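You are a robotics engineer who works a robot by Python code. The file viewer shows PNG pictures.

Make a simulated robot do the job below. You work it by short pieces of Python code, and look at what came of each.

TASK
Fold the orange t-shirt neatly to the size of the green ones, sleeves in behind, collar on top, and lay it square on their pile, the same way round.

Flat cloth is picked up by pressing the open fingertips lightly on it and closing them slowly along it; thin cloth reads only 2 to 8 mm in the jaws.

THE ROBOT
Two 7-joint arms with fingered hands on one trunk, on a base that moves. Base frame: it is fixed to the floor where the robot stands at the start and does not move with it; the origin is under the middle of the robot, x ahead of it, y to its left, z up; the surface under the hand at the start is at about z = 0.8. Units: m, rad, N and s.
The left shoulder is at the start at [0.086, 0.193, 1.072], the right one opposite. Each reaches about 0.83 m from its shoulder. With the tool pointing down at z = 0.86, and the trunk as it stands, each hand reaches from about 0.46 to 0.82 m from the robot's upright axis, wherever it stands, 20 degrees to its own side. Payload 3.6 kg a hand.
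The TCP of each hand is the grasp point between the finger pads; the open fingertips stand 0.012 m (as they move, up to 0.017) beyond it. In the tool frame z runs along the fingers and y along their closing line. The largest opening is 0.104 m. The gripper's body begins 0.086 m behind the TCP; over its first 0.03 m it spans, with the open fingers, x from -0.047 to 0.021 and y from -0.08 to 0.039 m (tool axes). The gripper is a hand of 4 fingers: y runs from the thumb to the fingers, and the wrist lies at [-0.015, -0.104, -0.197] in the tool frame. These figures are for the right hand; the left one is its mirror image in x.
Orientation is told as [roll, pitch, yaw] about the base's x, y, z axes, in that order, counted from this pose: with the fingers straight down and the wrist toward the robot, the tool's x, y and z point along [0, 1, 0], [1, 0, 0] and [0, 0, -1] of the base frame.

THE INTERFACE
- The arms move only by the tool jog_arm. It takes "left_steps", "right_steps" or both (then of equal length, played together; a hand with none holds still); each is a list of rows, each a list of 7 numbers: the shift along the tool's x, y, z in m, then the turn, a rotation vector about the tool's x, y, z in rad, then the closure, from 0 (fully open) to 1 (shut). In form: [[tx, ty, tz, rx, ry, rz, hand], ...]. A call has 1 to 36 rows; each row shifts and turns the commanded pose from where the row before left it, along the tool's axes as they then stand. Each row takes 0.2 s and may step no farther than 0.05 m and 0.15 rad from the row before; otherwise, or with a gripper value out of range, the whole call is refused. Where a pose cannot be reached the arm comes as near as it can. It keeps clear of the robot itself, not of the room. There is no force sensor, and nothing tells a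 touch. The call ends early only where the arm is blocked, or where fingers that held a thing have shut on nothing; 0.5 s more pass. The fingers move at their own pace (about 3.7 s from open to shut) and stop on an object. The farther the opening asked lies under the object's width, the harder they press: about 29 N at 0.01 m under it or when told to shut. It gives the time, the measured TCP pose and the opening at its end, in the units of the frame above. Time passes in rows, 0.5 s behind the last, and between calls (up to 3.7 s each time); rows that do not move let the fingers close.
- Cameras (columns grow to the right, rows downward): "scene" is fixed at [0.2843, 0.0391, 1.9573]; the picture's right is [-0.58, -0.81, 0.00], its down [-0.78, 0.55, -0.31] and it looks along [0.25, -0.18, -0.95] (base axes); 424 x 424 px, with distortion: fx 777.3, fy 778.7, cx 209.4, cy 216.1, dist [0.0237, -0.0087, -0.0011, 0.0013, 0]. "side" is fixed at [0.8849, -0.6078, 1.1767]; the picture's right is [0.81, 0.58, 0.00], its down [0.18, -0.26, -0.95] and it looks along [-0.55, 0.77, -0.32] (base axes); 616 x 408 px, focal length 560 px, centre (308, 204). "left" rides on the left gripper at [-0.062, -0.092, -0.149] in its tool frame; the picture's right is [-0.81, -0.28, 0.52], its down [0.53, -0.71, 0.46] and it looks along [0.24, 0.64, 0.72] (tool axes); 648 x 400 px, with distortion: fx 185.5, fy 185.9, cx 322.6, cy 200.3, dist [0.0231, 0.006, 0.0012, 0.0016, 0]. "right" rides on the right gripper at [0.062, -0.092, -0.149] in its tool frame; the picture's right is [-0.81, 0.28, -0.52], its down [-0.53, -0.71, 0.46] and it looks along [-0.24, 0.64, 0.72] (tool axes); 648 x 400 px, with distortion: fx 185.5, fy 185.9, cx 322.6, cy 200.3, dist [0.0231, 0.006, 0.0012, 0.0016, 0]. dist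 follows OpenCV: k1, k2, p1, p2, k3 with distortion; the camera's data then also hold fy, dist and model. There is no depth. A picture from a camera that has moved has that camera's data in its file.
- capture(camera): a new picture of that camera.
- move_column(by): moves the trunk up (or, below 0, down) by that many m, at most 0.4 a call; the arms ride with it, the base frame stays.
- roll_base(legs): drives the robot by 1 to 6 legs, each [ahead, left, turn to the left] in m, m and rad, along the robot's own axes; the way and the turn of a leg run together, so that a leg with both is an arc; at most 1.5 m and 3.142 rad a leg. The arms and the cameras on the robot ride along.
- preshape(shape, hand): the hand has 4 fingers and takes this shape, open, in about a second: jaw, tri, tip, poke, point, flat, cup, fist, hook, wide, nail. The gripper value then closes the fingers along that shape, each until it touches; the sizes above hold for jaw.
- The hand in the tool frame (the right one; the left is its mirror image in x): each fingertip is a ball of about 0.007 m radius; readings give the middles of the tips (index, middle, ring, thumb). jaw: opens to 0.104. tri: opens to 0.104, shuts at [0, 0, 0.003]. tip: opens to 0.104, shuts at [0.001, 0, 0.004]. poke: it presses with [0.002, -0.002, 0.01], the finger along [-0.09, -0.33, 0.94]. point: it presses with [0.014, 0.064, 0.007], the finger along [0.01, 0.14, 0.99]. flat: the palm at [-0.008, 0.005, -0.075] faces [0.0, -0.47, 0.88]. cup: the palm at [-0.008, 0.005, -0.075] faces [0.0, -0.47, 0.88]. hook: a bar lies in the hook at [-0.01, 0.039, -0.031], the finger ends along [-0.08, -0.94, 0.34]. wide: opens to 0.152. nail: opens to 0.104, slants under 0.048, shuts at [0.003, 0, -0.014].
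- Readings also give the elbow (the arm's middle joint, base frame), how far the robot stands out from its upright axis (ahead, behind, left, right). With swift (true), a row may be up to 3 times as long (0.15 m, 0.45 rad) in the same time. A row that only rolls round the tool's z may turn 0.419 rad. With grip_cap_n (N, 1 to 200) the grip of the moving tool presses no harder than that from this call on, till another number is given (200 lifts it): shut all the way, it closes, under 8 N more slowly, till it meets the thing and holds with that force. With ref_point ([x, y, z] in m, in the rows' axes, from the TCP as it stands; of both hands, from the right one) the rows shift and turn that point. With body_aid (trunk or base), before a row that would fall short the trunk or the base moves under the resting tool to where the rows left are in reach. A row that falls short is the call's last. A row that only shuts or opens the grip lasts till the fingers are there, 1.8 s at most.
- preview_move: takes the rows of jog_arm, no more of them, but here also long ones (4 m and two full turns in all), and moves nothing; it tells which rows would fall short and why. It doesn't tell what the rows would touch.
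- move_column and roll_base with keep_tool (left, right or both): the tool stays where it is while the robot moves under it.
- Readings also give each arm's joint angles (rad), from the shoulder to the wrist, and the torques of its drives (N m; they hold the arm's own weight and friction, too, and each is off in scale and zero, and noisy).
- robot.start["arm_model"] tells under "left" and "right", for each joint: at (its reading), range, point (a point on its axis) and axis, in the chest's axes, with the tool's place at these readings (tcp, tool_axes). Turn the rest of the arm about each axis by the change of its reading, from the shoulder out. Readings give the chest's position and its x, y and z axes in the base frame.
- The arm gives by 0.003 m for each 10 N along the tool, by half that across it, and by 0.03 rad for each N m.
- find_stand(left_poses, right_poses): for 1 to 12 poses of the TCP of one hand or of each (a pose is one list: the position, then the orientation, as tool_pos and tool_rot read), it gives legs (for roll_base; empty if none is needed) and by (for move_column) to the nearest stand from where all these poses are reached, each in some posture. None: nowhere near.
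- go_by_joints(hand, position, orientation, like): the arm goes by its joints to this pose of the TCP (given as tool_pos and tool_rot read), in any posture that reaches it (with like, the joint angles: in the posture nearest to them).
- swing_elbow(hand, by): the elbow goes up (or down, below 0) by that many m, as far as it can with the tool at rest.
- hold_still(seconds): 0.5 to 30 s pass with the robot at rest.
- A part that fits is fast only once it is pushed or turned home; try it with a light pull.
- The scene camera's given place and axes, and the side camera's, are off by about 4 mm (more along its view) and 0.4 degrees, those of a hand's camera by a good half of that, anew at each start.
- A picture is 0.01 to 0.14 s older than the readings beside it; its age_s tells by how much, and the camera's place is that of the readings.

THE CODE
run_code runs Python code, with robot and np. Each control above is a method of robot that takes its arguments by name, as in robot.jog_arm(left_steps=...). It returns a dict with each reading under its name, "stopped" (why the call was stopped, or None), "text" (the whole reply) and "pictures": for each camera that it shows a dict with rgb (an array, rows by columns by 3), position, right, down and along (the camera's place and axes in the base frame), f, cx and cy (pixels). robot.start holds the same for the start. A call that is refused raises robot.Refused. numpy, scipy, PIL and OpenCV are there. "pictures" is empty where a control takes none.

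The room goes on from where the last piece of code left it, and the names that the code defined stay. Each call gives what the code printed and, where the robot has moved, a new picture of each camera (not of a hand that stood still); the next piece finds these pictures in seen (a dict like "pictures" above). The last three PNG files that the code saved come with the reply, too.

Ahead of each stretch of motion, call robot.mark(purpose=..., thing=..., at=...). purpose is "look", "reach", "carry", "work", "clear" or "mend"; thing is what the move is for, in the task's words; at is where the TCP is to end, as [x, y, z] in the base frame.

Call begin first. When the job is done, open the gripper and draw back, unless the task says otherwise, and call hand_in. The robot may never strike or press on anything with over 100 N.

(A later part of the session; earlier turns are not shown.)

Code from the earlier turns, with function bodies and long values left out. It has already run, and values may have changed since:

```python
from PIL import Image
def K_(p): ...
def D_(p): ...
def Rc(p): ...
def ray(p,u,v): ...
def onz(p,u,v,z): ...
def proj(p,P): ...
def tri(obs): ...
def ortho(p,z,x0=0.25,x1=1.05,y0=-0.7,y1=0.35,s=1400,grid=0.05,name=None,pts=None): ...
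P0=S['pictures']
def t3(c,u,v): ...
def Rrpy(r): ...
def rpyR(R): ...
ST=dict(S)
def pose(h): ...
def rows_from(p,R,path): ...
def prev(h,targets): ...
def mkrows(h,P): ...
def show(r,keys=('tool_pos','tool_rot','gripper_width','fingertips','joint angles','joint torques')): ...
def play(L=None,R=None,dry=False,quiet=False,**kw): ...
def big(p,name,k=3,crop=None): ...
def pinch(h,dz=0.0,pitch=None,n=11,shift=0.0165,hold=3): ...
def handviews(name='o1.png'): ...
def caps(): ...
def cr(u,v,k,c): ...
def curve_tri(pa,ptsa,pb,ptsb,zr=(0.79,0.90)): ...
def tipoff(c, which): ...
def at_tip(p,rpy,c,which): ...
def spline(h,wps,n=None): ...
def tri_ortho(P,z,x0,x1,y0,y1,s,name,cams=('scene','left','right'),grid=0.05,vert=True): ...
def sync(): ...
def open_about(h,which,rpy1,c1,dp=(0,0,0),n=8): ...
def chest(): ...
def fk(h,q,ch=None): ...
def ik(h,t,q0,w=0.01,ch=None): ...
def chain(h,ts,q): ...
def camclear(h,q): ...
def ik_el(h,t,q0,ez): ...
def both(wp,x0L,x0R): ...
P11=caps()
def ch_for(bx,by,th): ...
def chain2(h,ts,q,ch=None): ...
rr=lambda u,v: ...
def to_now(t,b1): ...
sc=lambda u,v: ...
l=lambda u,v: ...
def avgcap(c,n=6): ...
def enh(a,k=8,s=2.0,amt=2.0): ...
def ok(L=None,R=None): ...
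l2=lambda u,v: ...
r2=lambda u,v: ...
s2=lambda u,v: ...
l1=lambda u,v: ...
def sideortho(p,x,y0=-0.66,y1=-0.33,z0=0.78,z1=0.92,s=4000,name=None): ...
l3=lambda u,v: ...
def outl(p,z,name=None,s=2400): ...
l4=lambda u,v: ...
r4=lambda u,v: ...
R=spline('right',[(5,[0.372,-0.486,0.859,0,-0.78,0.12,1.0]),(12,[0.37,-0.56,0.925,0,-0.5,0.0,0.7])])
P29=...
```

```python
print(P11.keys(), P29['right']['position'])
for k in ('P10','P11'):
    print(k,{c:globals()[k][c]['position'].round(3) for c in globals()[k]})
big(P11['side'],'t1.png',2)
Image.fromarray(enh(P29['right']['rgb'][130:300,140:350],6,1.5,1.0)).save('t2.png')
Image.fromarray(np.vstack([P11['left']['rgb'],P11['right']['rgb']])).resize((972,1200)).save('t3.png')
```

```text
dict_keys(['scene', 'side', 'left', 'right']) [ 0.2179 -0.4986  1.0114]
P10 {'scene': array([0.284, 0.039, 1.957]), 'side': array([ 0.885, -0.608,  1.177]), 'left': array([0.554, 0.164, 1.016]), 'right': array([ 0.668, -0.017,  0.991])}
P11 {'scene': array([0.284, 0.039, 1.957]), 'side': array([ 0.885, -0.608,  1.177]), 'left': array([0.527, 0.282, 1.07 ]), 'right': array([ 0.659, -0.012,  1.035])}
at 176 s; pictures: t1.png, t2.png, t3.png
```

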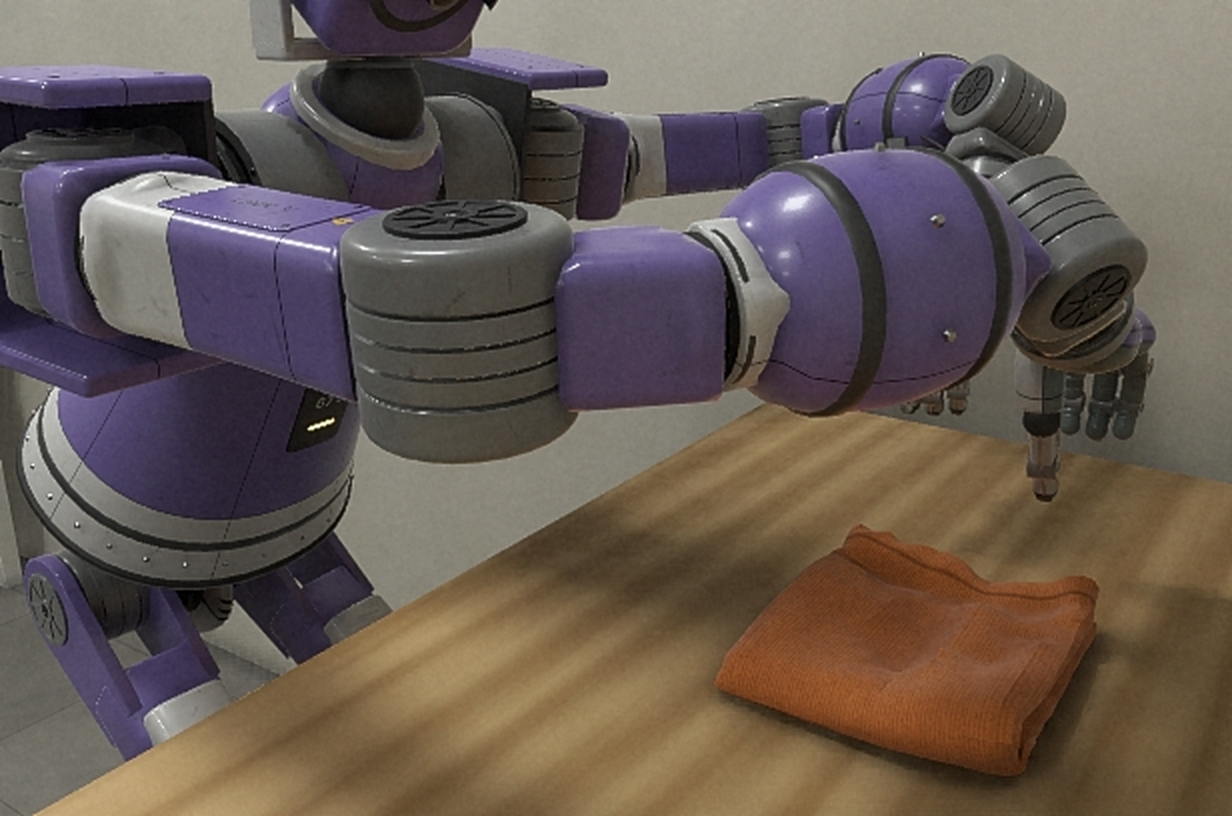

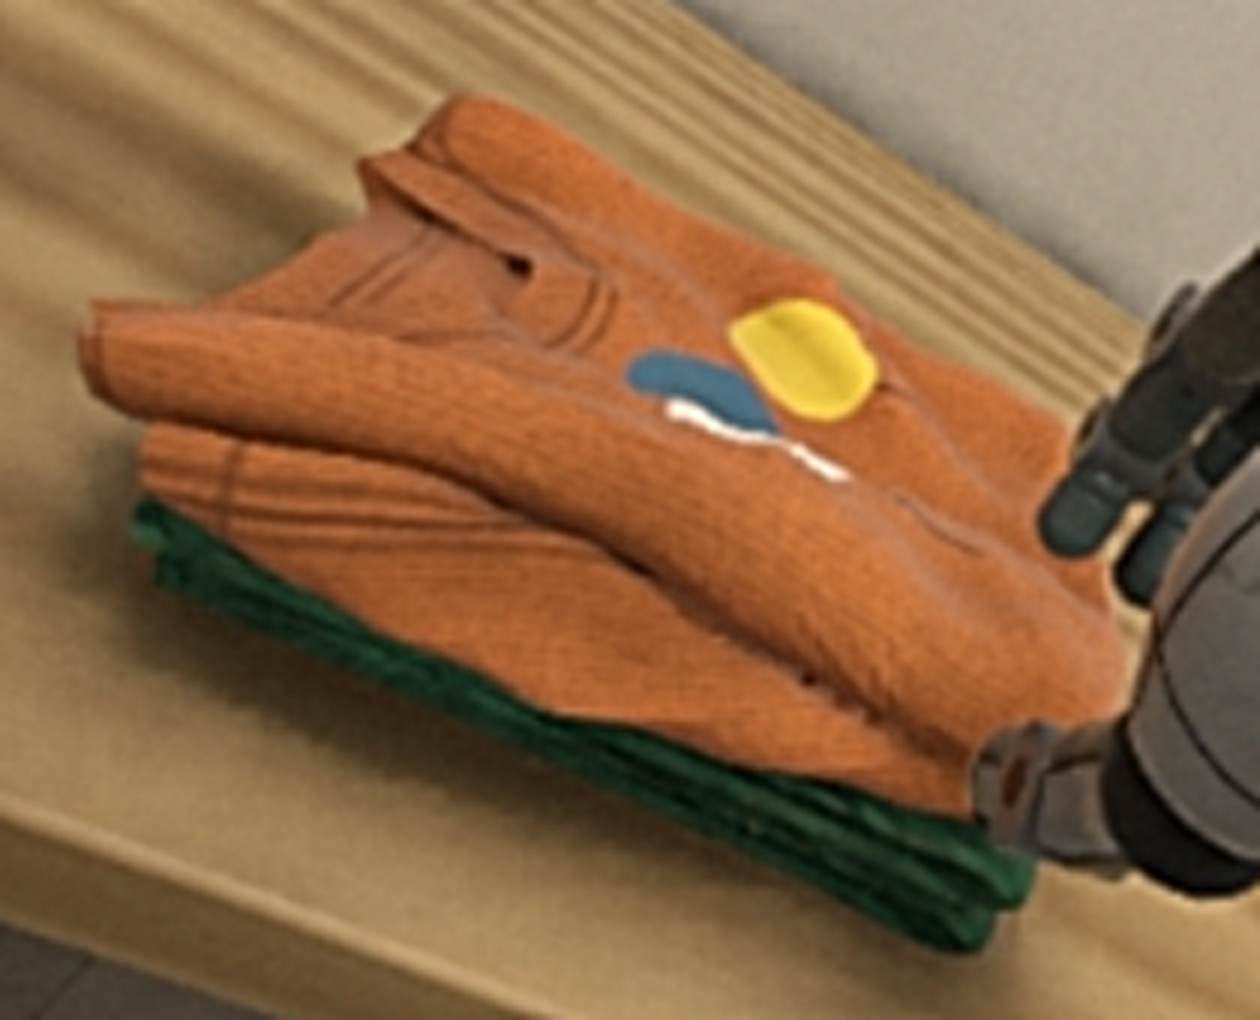

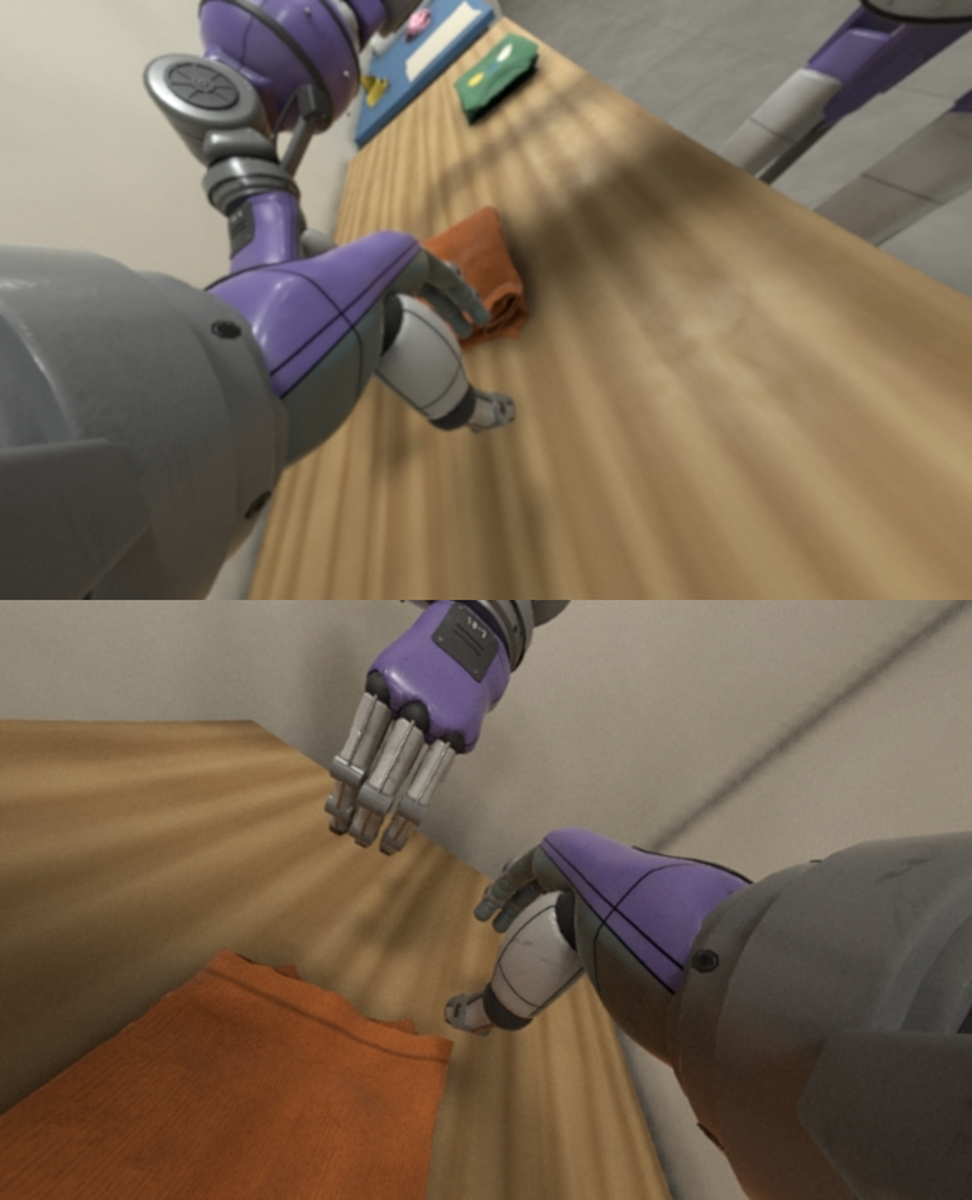

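```python
print(tri([(P11['side'],430,262.5),(P11['right'],152,234.7)]),tri([(P11['side'],547,291),(P11['right'],300,294.7)]))
l5=lambda u,v:(P29['left'],)+cr(u,v,7,(300,75)); r5=lambda u,v:(P29['right'],)+cr(u,v,6,(140,130))
for n,a,b in [('wtop',(560,325),(845,478)),('wstr',(550,232),(980,550)),('w collar end',(510,503),(668,408)),('ytop',(275,430),(878,383)),('hem corner',(865,783),(145,460)),('near sh',(828,835),(85,350)),('far tip',(190,1003),(360,160))]:
    X,e=tri([l5(*a),r5(*b)]); print(n,X.round(3),e)
# ridge outline seen from the right camera, for several assumed x
for x in (0.42,0.43,0.44):
    o,d=ray(*r5(650,430)); print(x,(o+d*(x-o[0])/d[0]).round(3))
```

```text
(array([0.59436021, 0.09498768, 0.84209311]), [0.0013, 0.0013]) (array([0.75232943, 0.10785167, 0.83717239]), [0.0019, 0.0019])
wtop [ 0.455 -0.522  0.882] [0.0013, 0.0013]
wstr [ 0.463 -0.561  0.879] [0.0007, 0.0007]
w collar end [ 0.463 -0.48   0.87 ] [0.0029, 0.0029]
ytop [ 0.53  -0.521  0.873] [0.0013, 0.0013]
hem corner [ 0.396 -0.417  0.848] [0.0015, 0.0015]
near sh [ 0.401 -0.4    0.858] [0.0012, 0.0012]
far tip [ 0.532 -0.371  0.846] [0.0005, 0.0005]
0.42 [ 0.42  -0.481  0.886]
0.43 [ 0.43  -0.481  0.88 ]
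0.44 [ 0.44  -0.48   0.874]
at 176 s; pictures: none, as the robot has not moved
```

```python
R=spline('right',[(13,[0.385,-0.665,0.99,0,-0.35,-0.1,0.0])])
L=spline('left',[(13,[0.47,-0.20,0.99,-0.03,0,-0.9,0.0])])
if ok(L,R):
    robot.mark(purpose='clear',thing='orange t-shirt',at=[0.385,-0.665,0.99])
    r=play(L,R)
    P30={c:avgcap(c,3) for c in ('scene','left','right')}
    Image.fromarray(np.hstack([enh(P30['scene']['rgb'][50:240,305:424],5,1.5,1.0),enh(P0['scene']['rgb'][50:240,305:424],5,1.5,1.0)])).save('u1.png')
    Image.fromarray(enh(P30['right']['rgb'][120:330,60:330],5,1.5,1.0)).save('u2.png')
    Image.fromarray(np.hstack([outl(P30['scene'],0.858),outl(P30['left'],0.858)])).save('u3.png')
```

```text
every row is in reach
t 179.0 stopped None chest [0.089, -0.0974, 1.0849] base [0.0244, -0.077, -0.302]
left cmd [0.47, -0.2, 0.99, -0.03, 0.0, -0.9, 0.0] err mm [-0.7, 0.8, -1.4]
    tool_pos=[0.4693, -0.1992, 0.9886] tool_rot=[-0.03, -0.007, -0.901] gripper_width=0.0998 fingertips=[[-0.0056, 0.0587, 0.0033], [0.0101, 0.0581, 0.004], [0.0268, 0.0588, 0.0006], [0.0012, -0.0598, 0.0023]] joint angles=[2.379, 0.703, -1.414, 2.154, 1.379, -1.29, 0.929] joint torques=[9.22, -0.61, 7.14, -1.05, -0.6, 0.24, 0.05]
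right cmd [0.385, -0.665, 0.99, 0.0, -0.35, -0.1, 0.0] err mm [-0.9, -0.2, -0.5]
    tool_pos=[0.3841, -0.6652, 0.9895] tool_rot=[-0.004, -0.353, -0.101] gripper_width=0.098 fingertips=[[0.0053, 0.0575, 0.0028], [-0.0107, 0.0581, 0.0044], [-0.0275, 0.0591, 0.0001], [-0.0002, -0.0591, 0.0018]] joint angles=[0.859, 2.03, -0.476, 1.805, 2.44, -0.354, -0.546] joint torques=[6.24, 13.67, 6.64, -3.17, 0.13, 0.78, 0.05]
at 179 s; pictures: scene, right, left, side, u1.png, u2.png, u3.png
```

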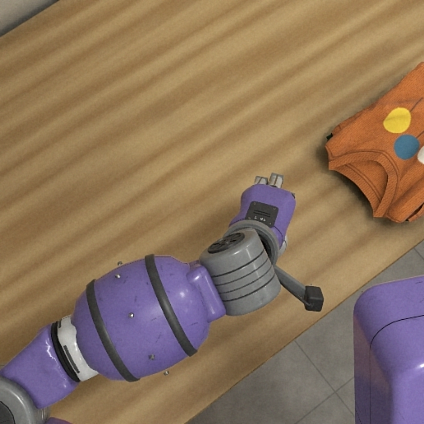

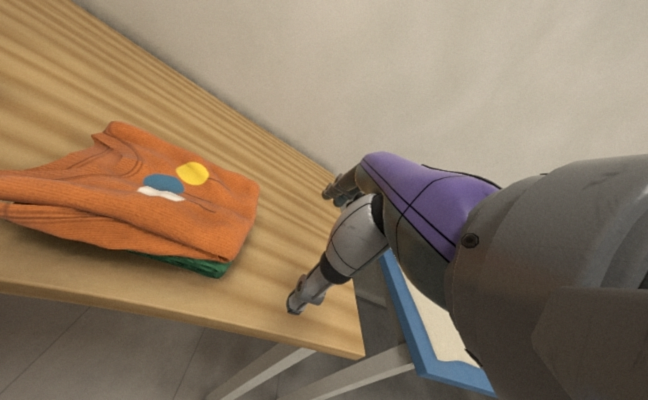

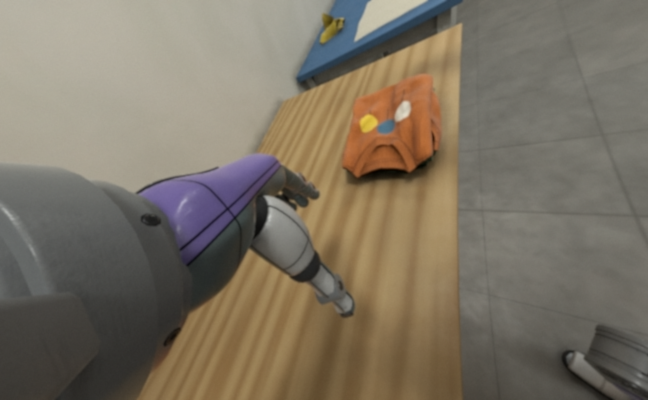

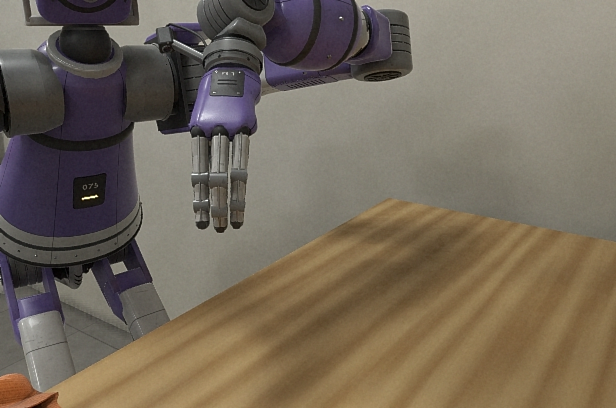

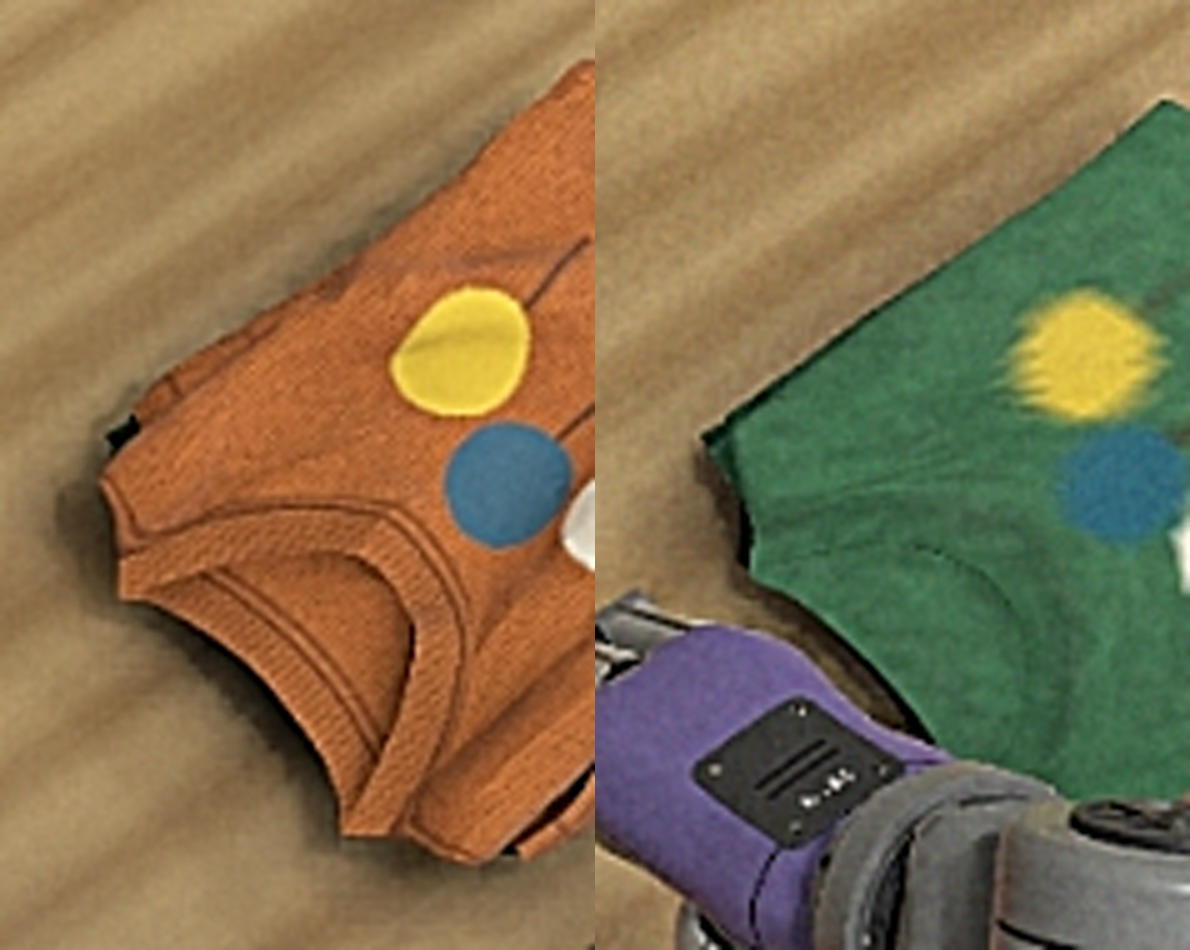

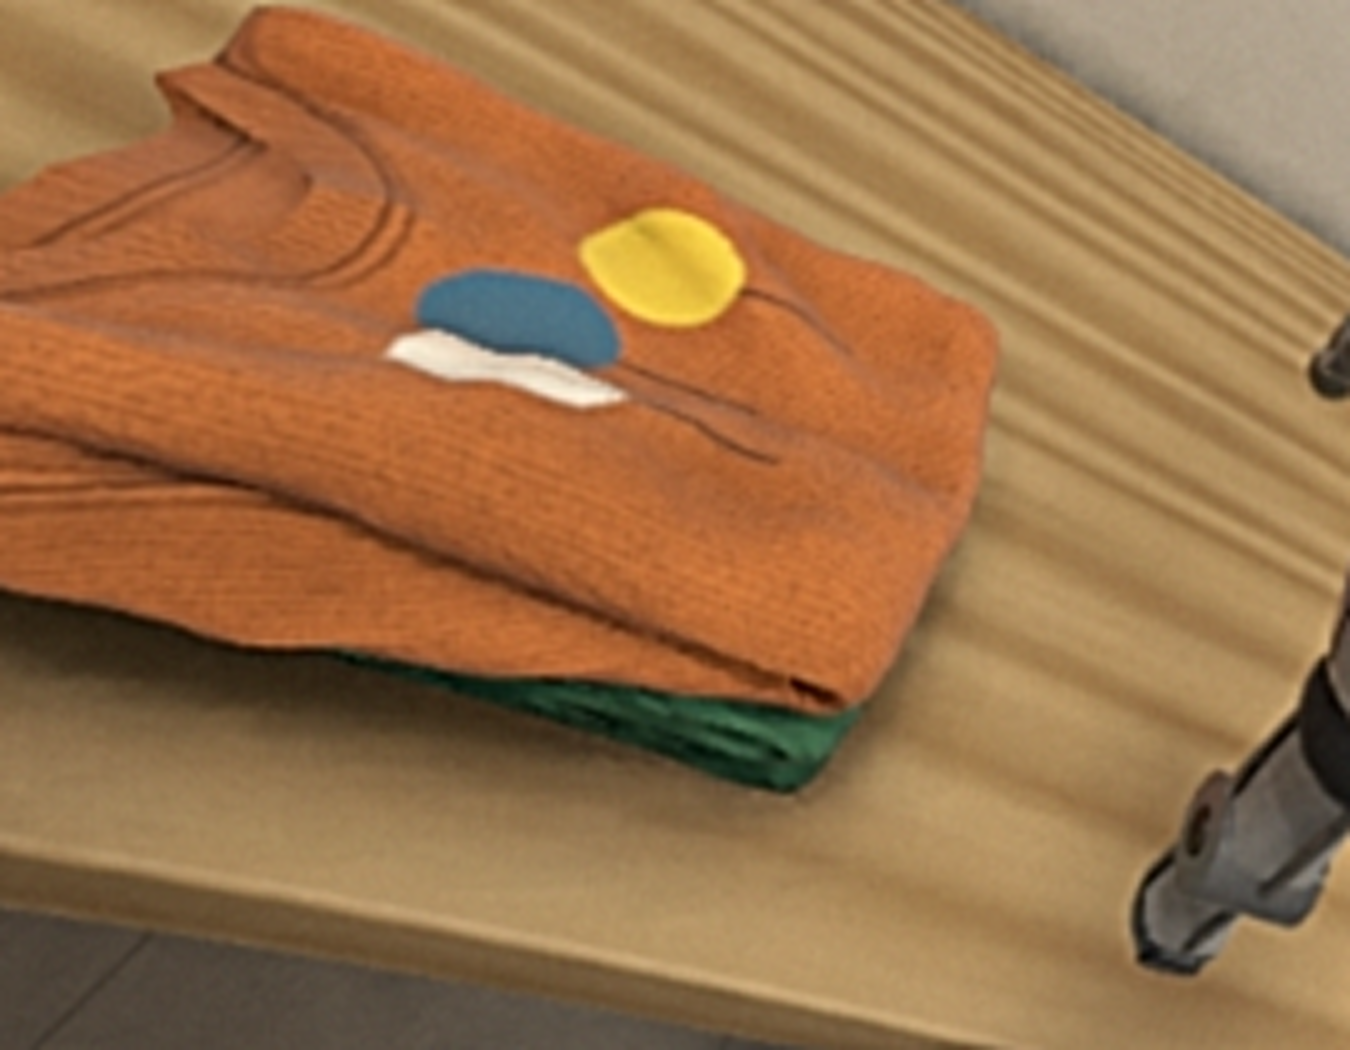

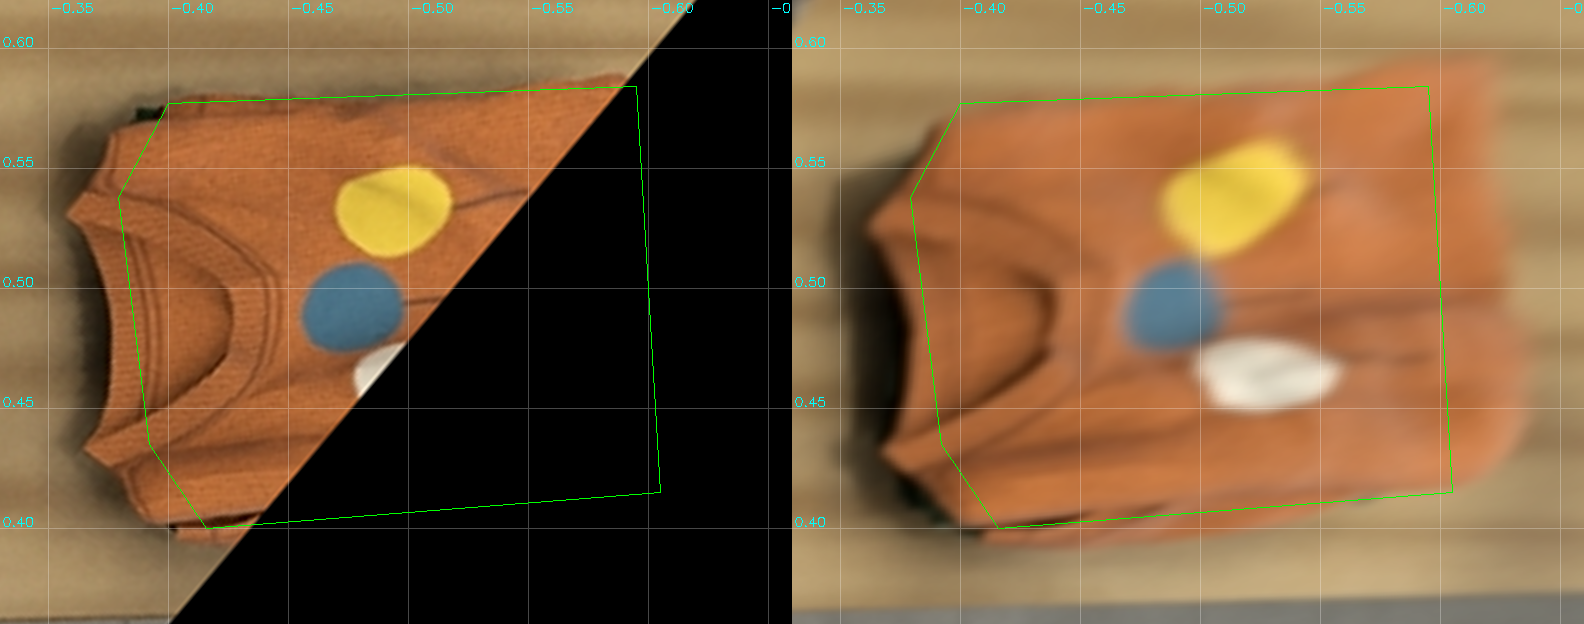

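Request:
hand_in()

```text
Handed in.
```

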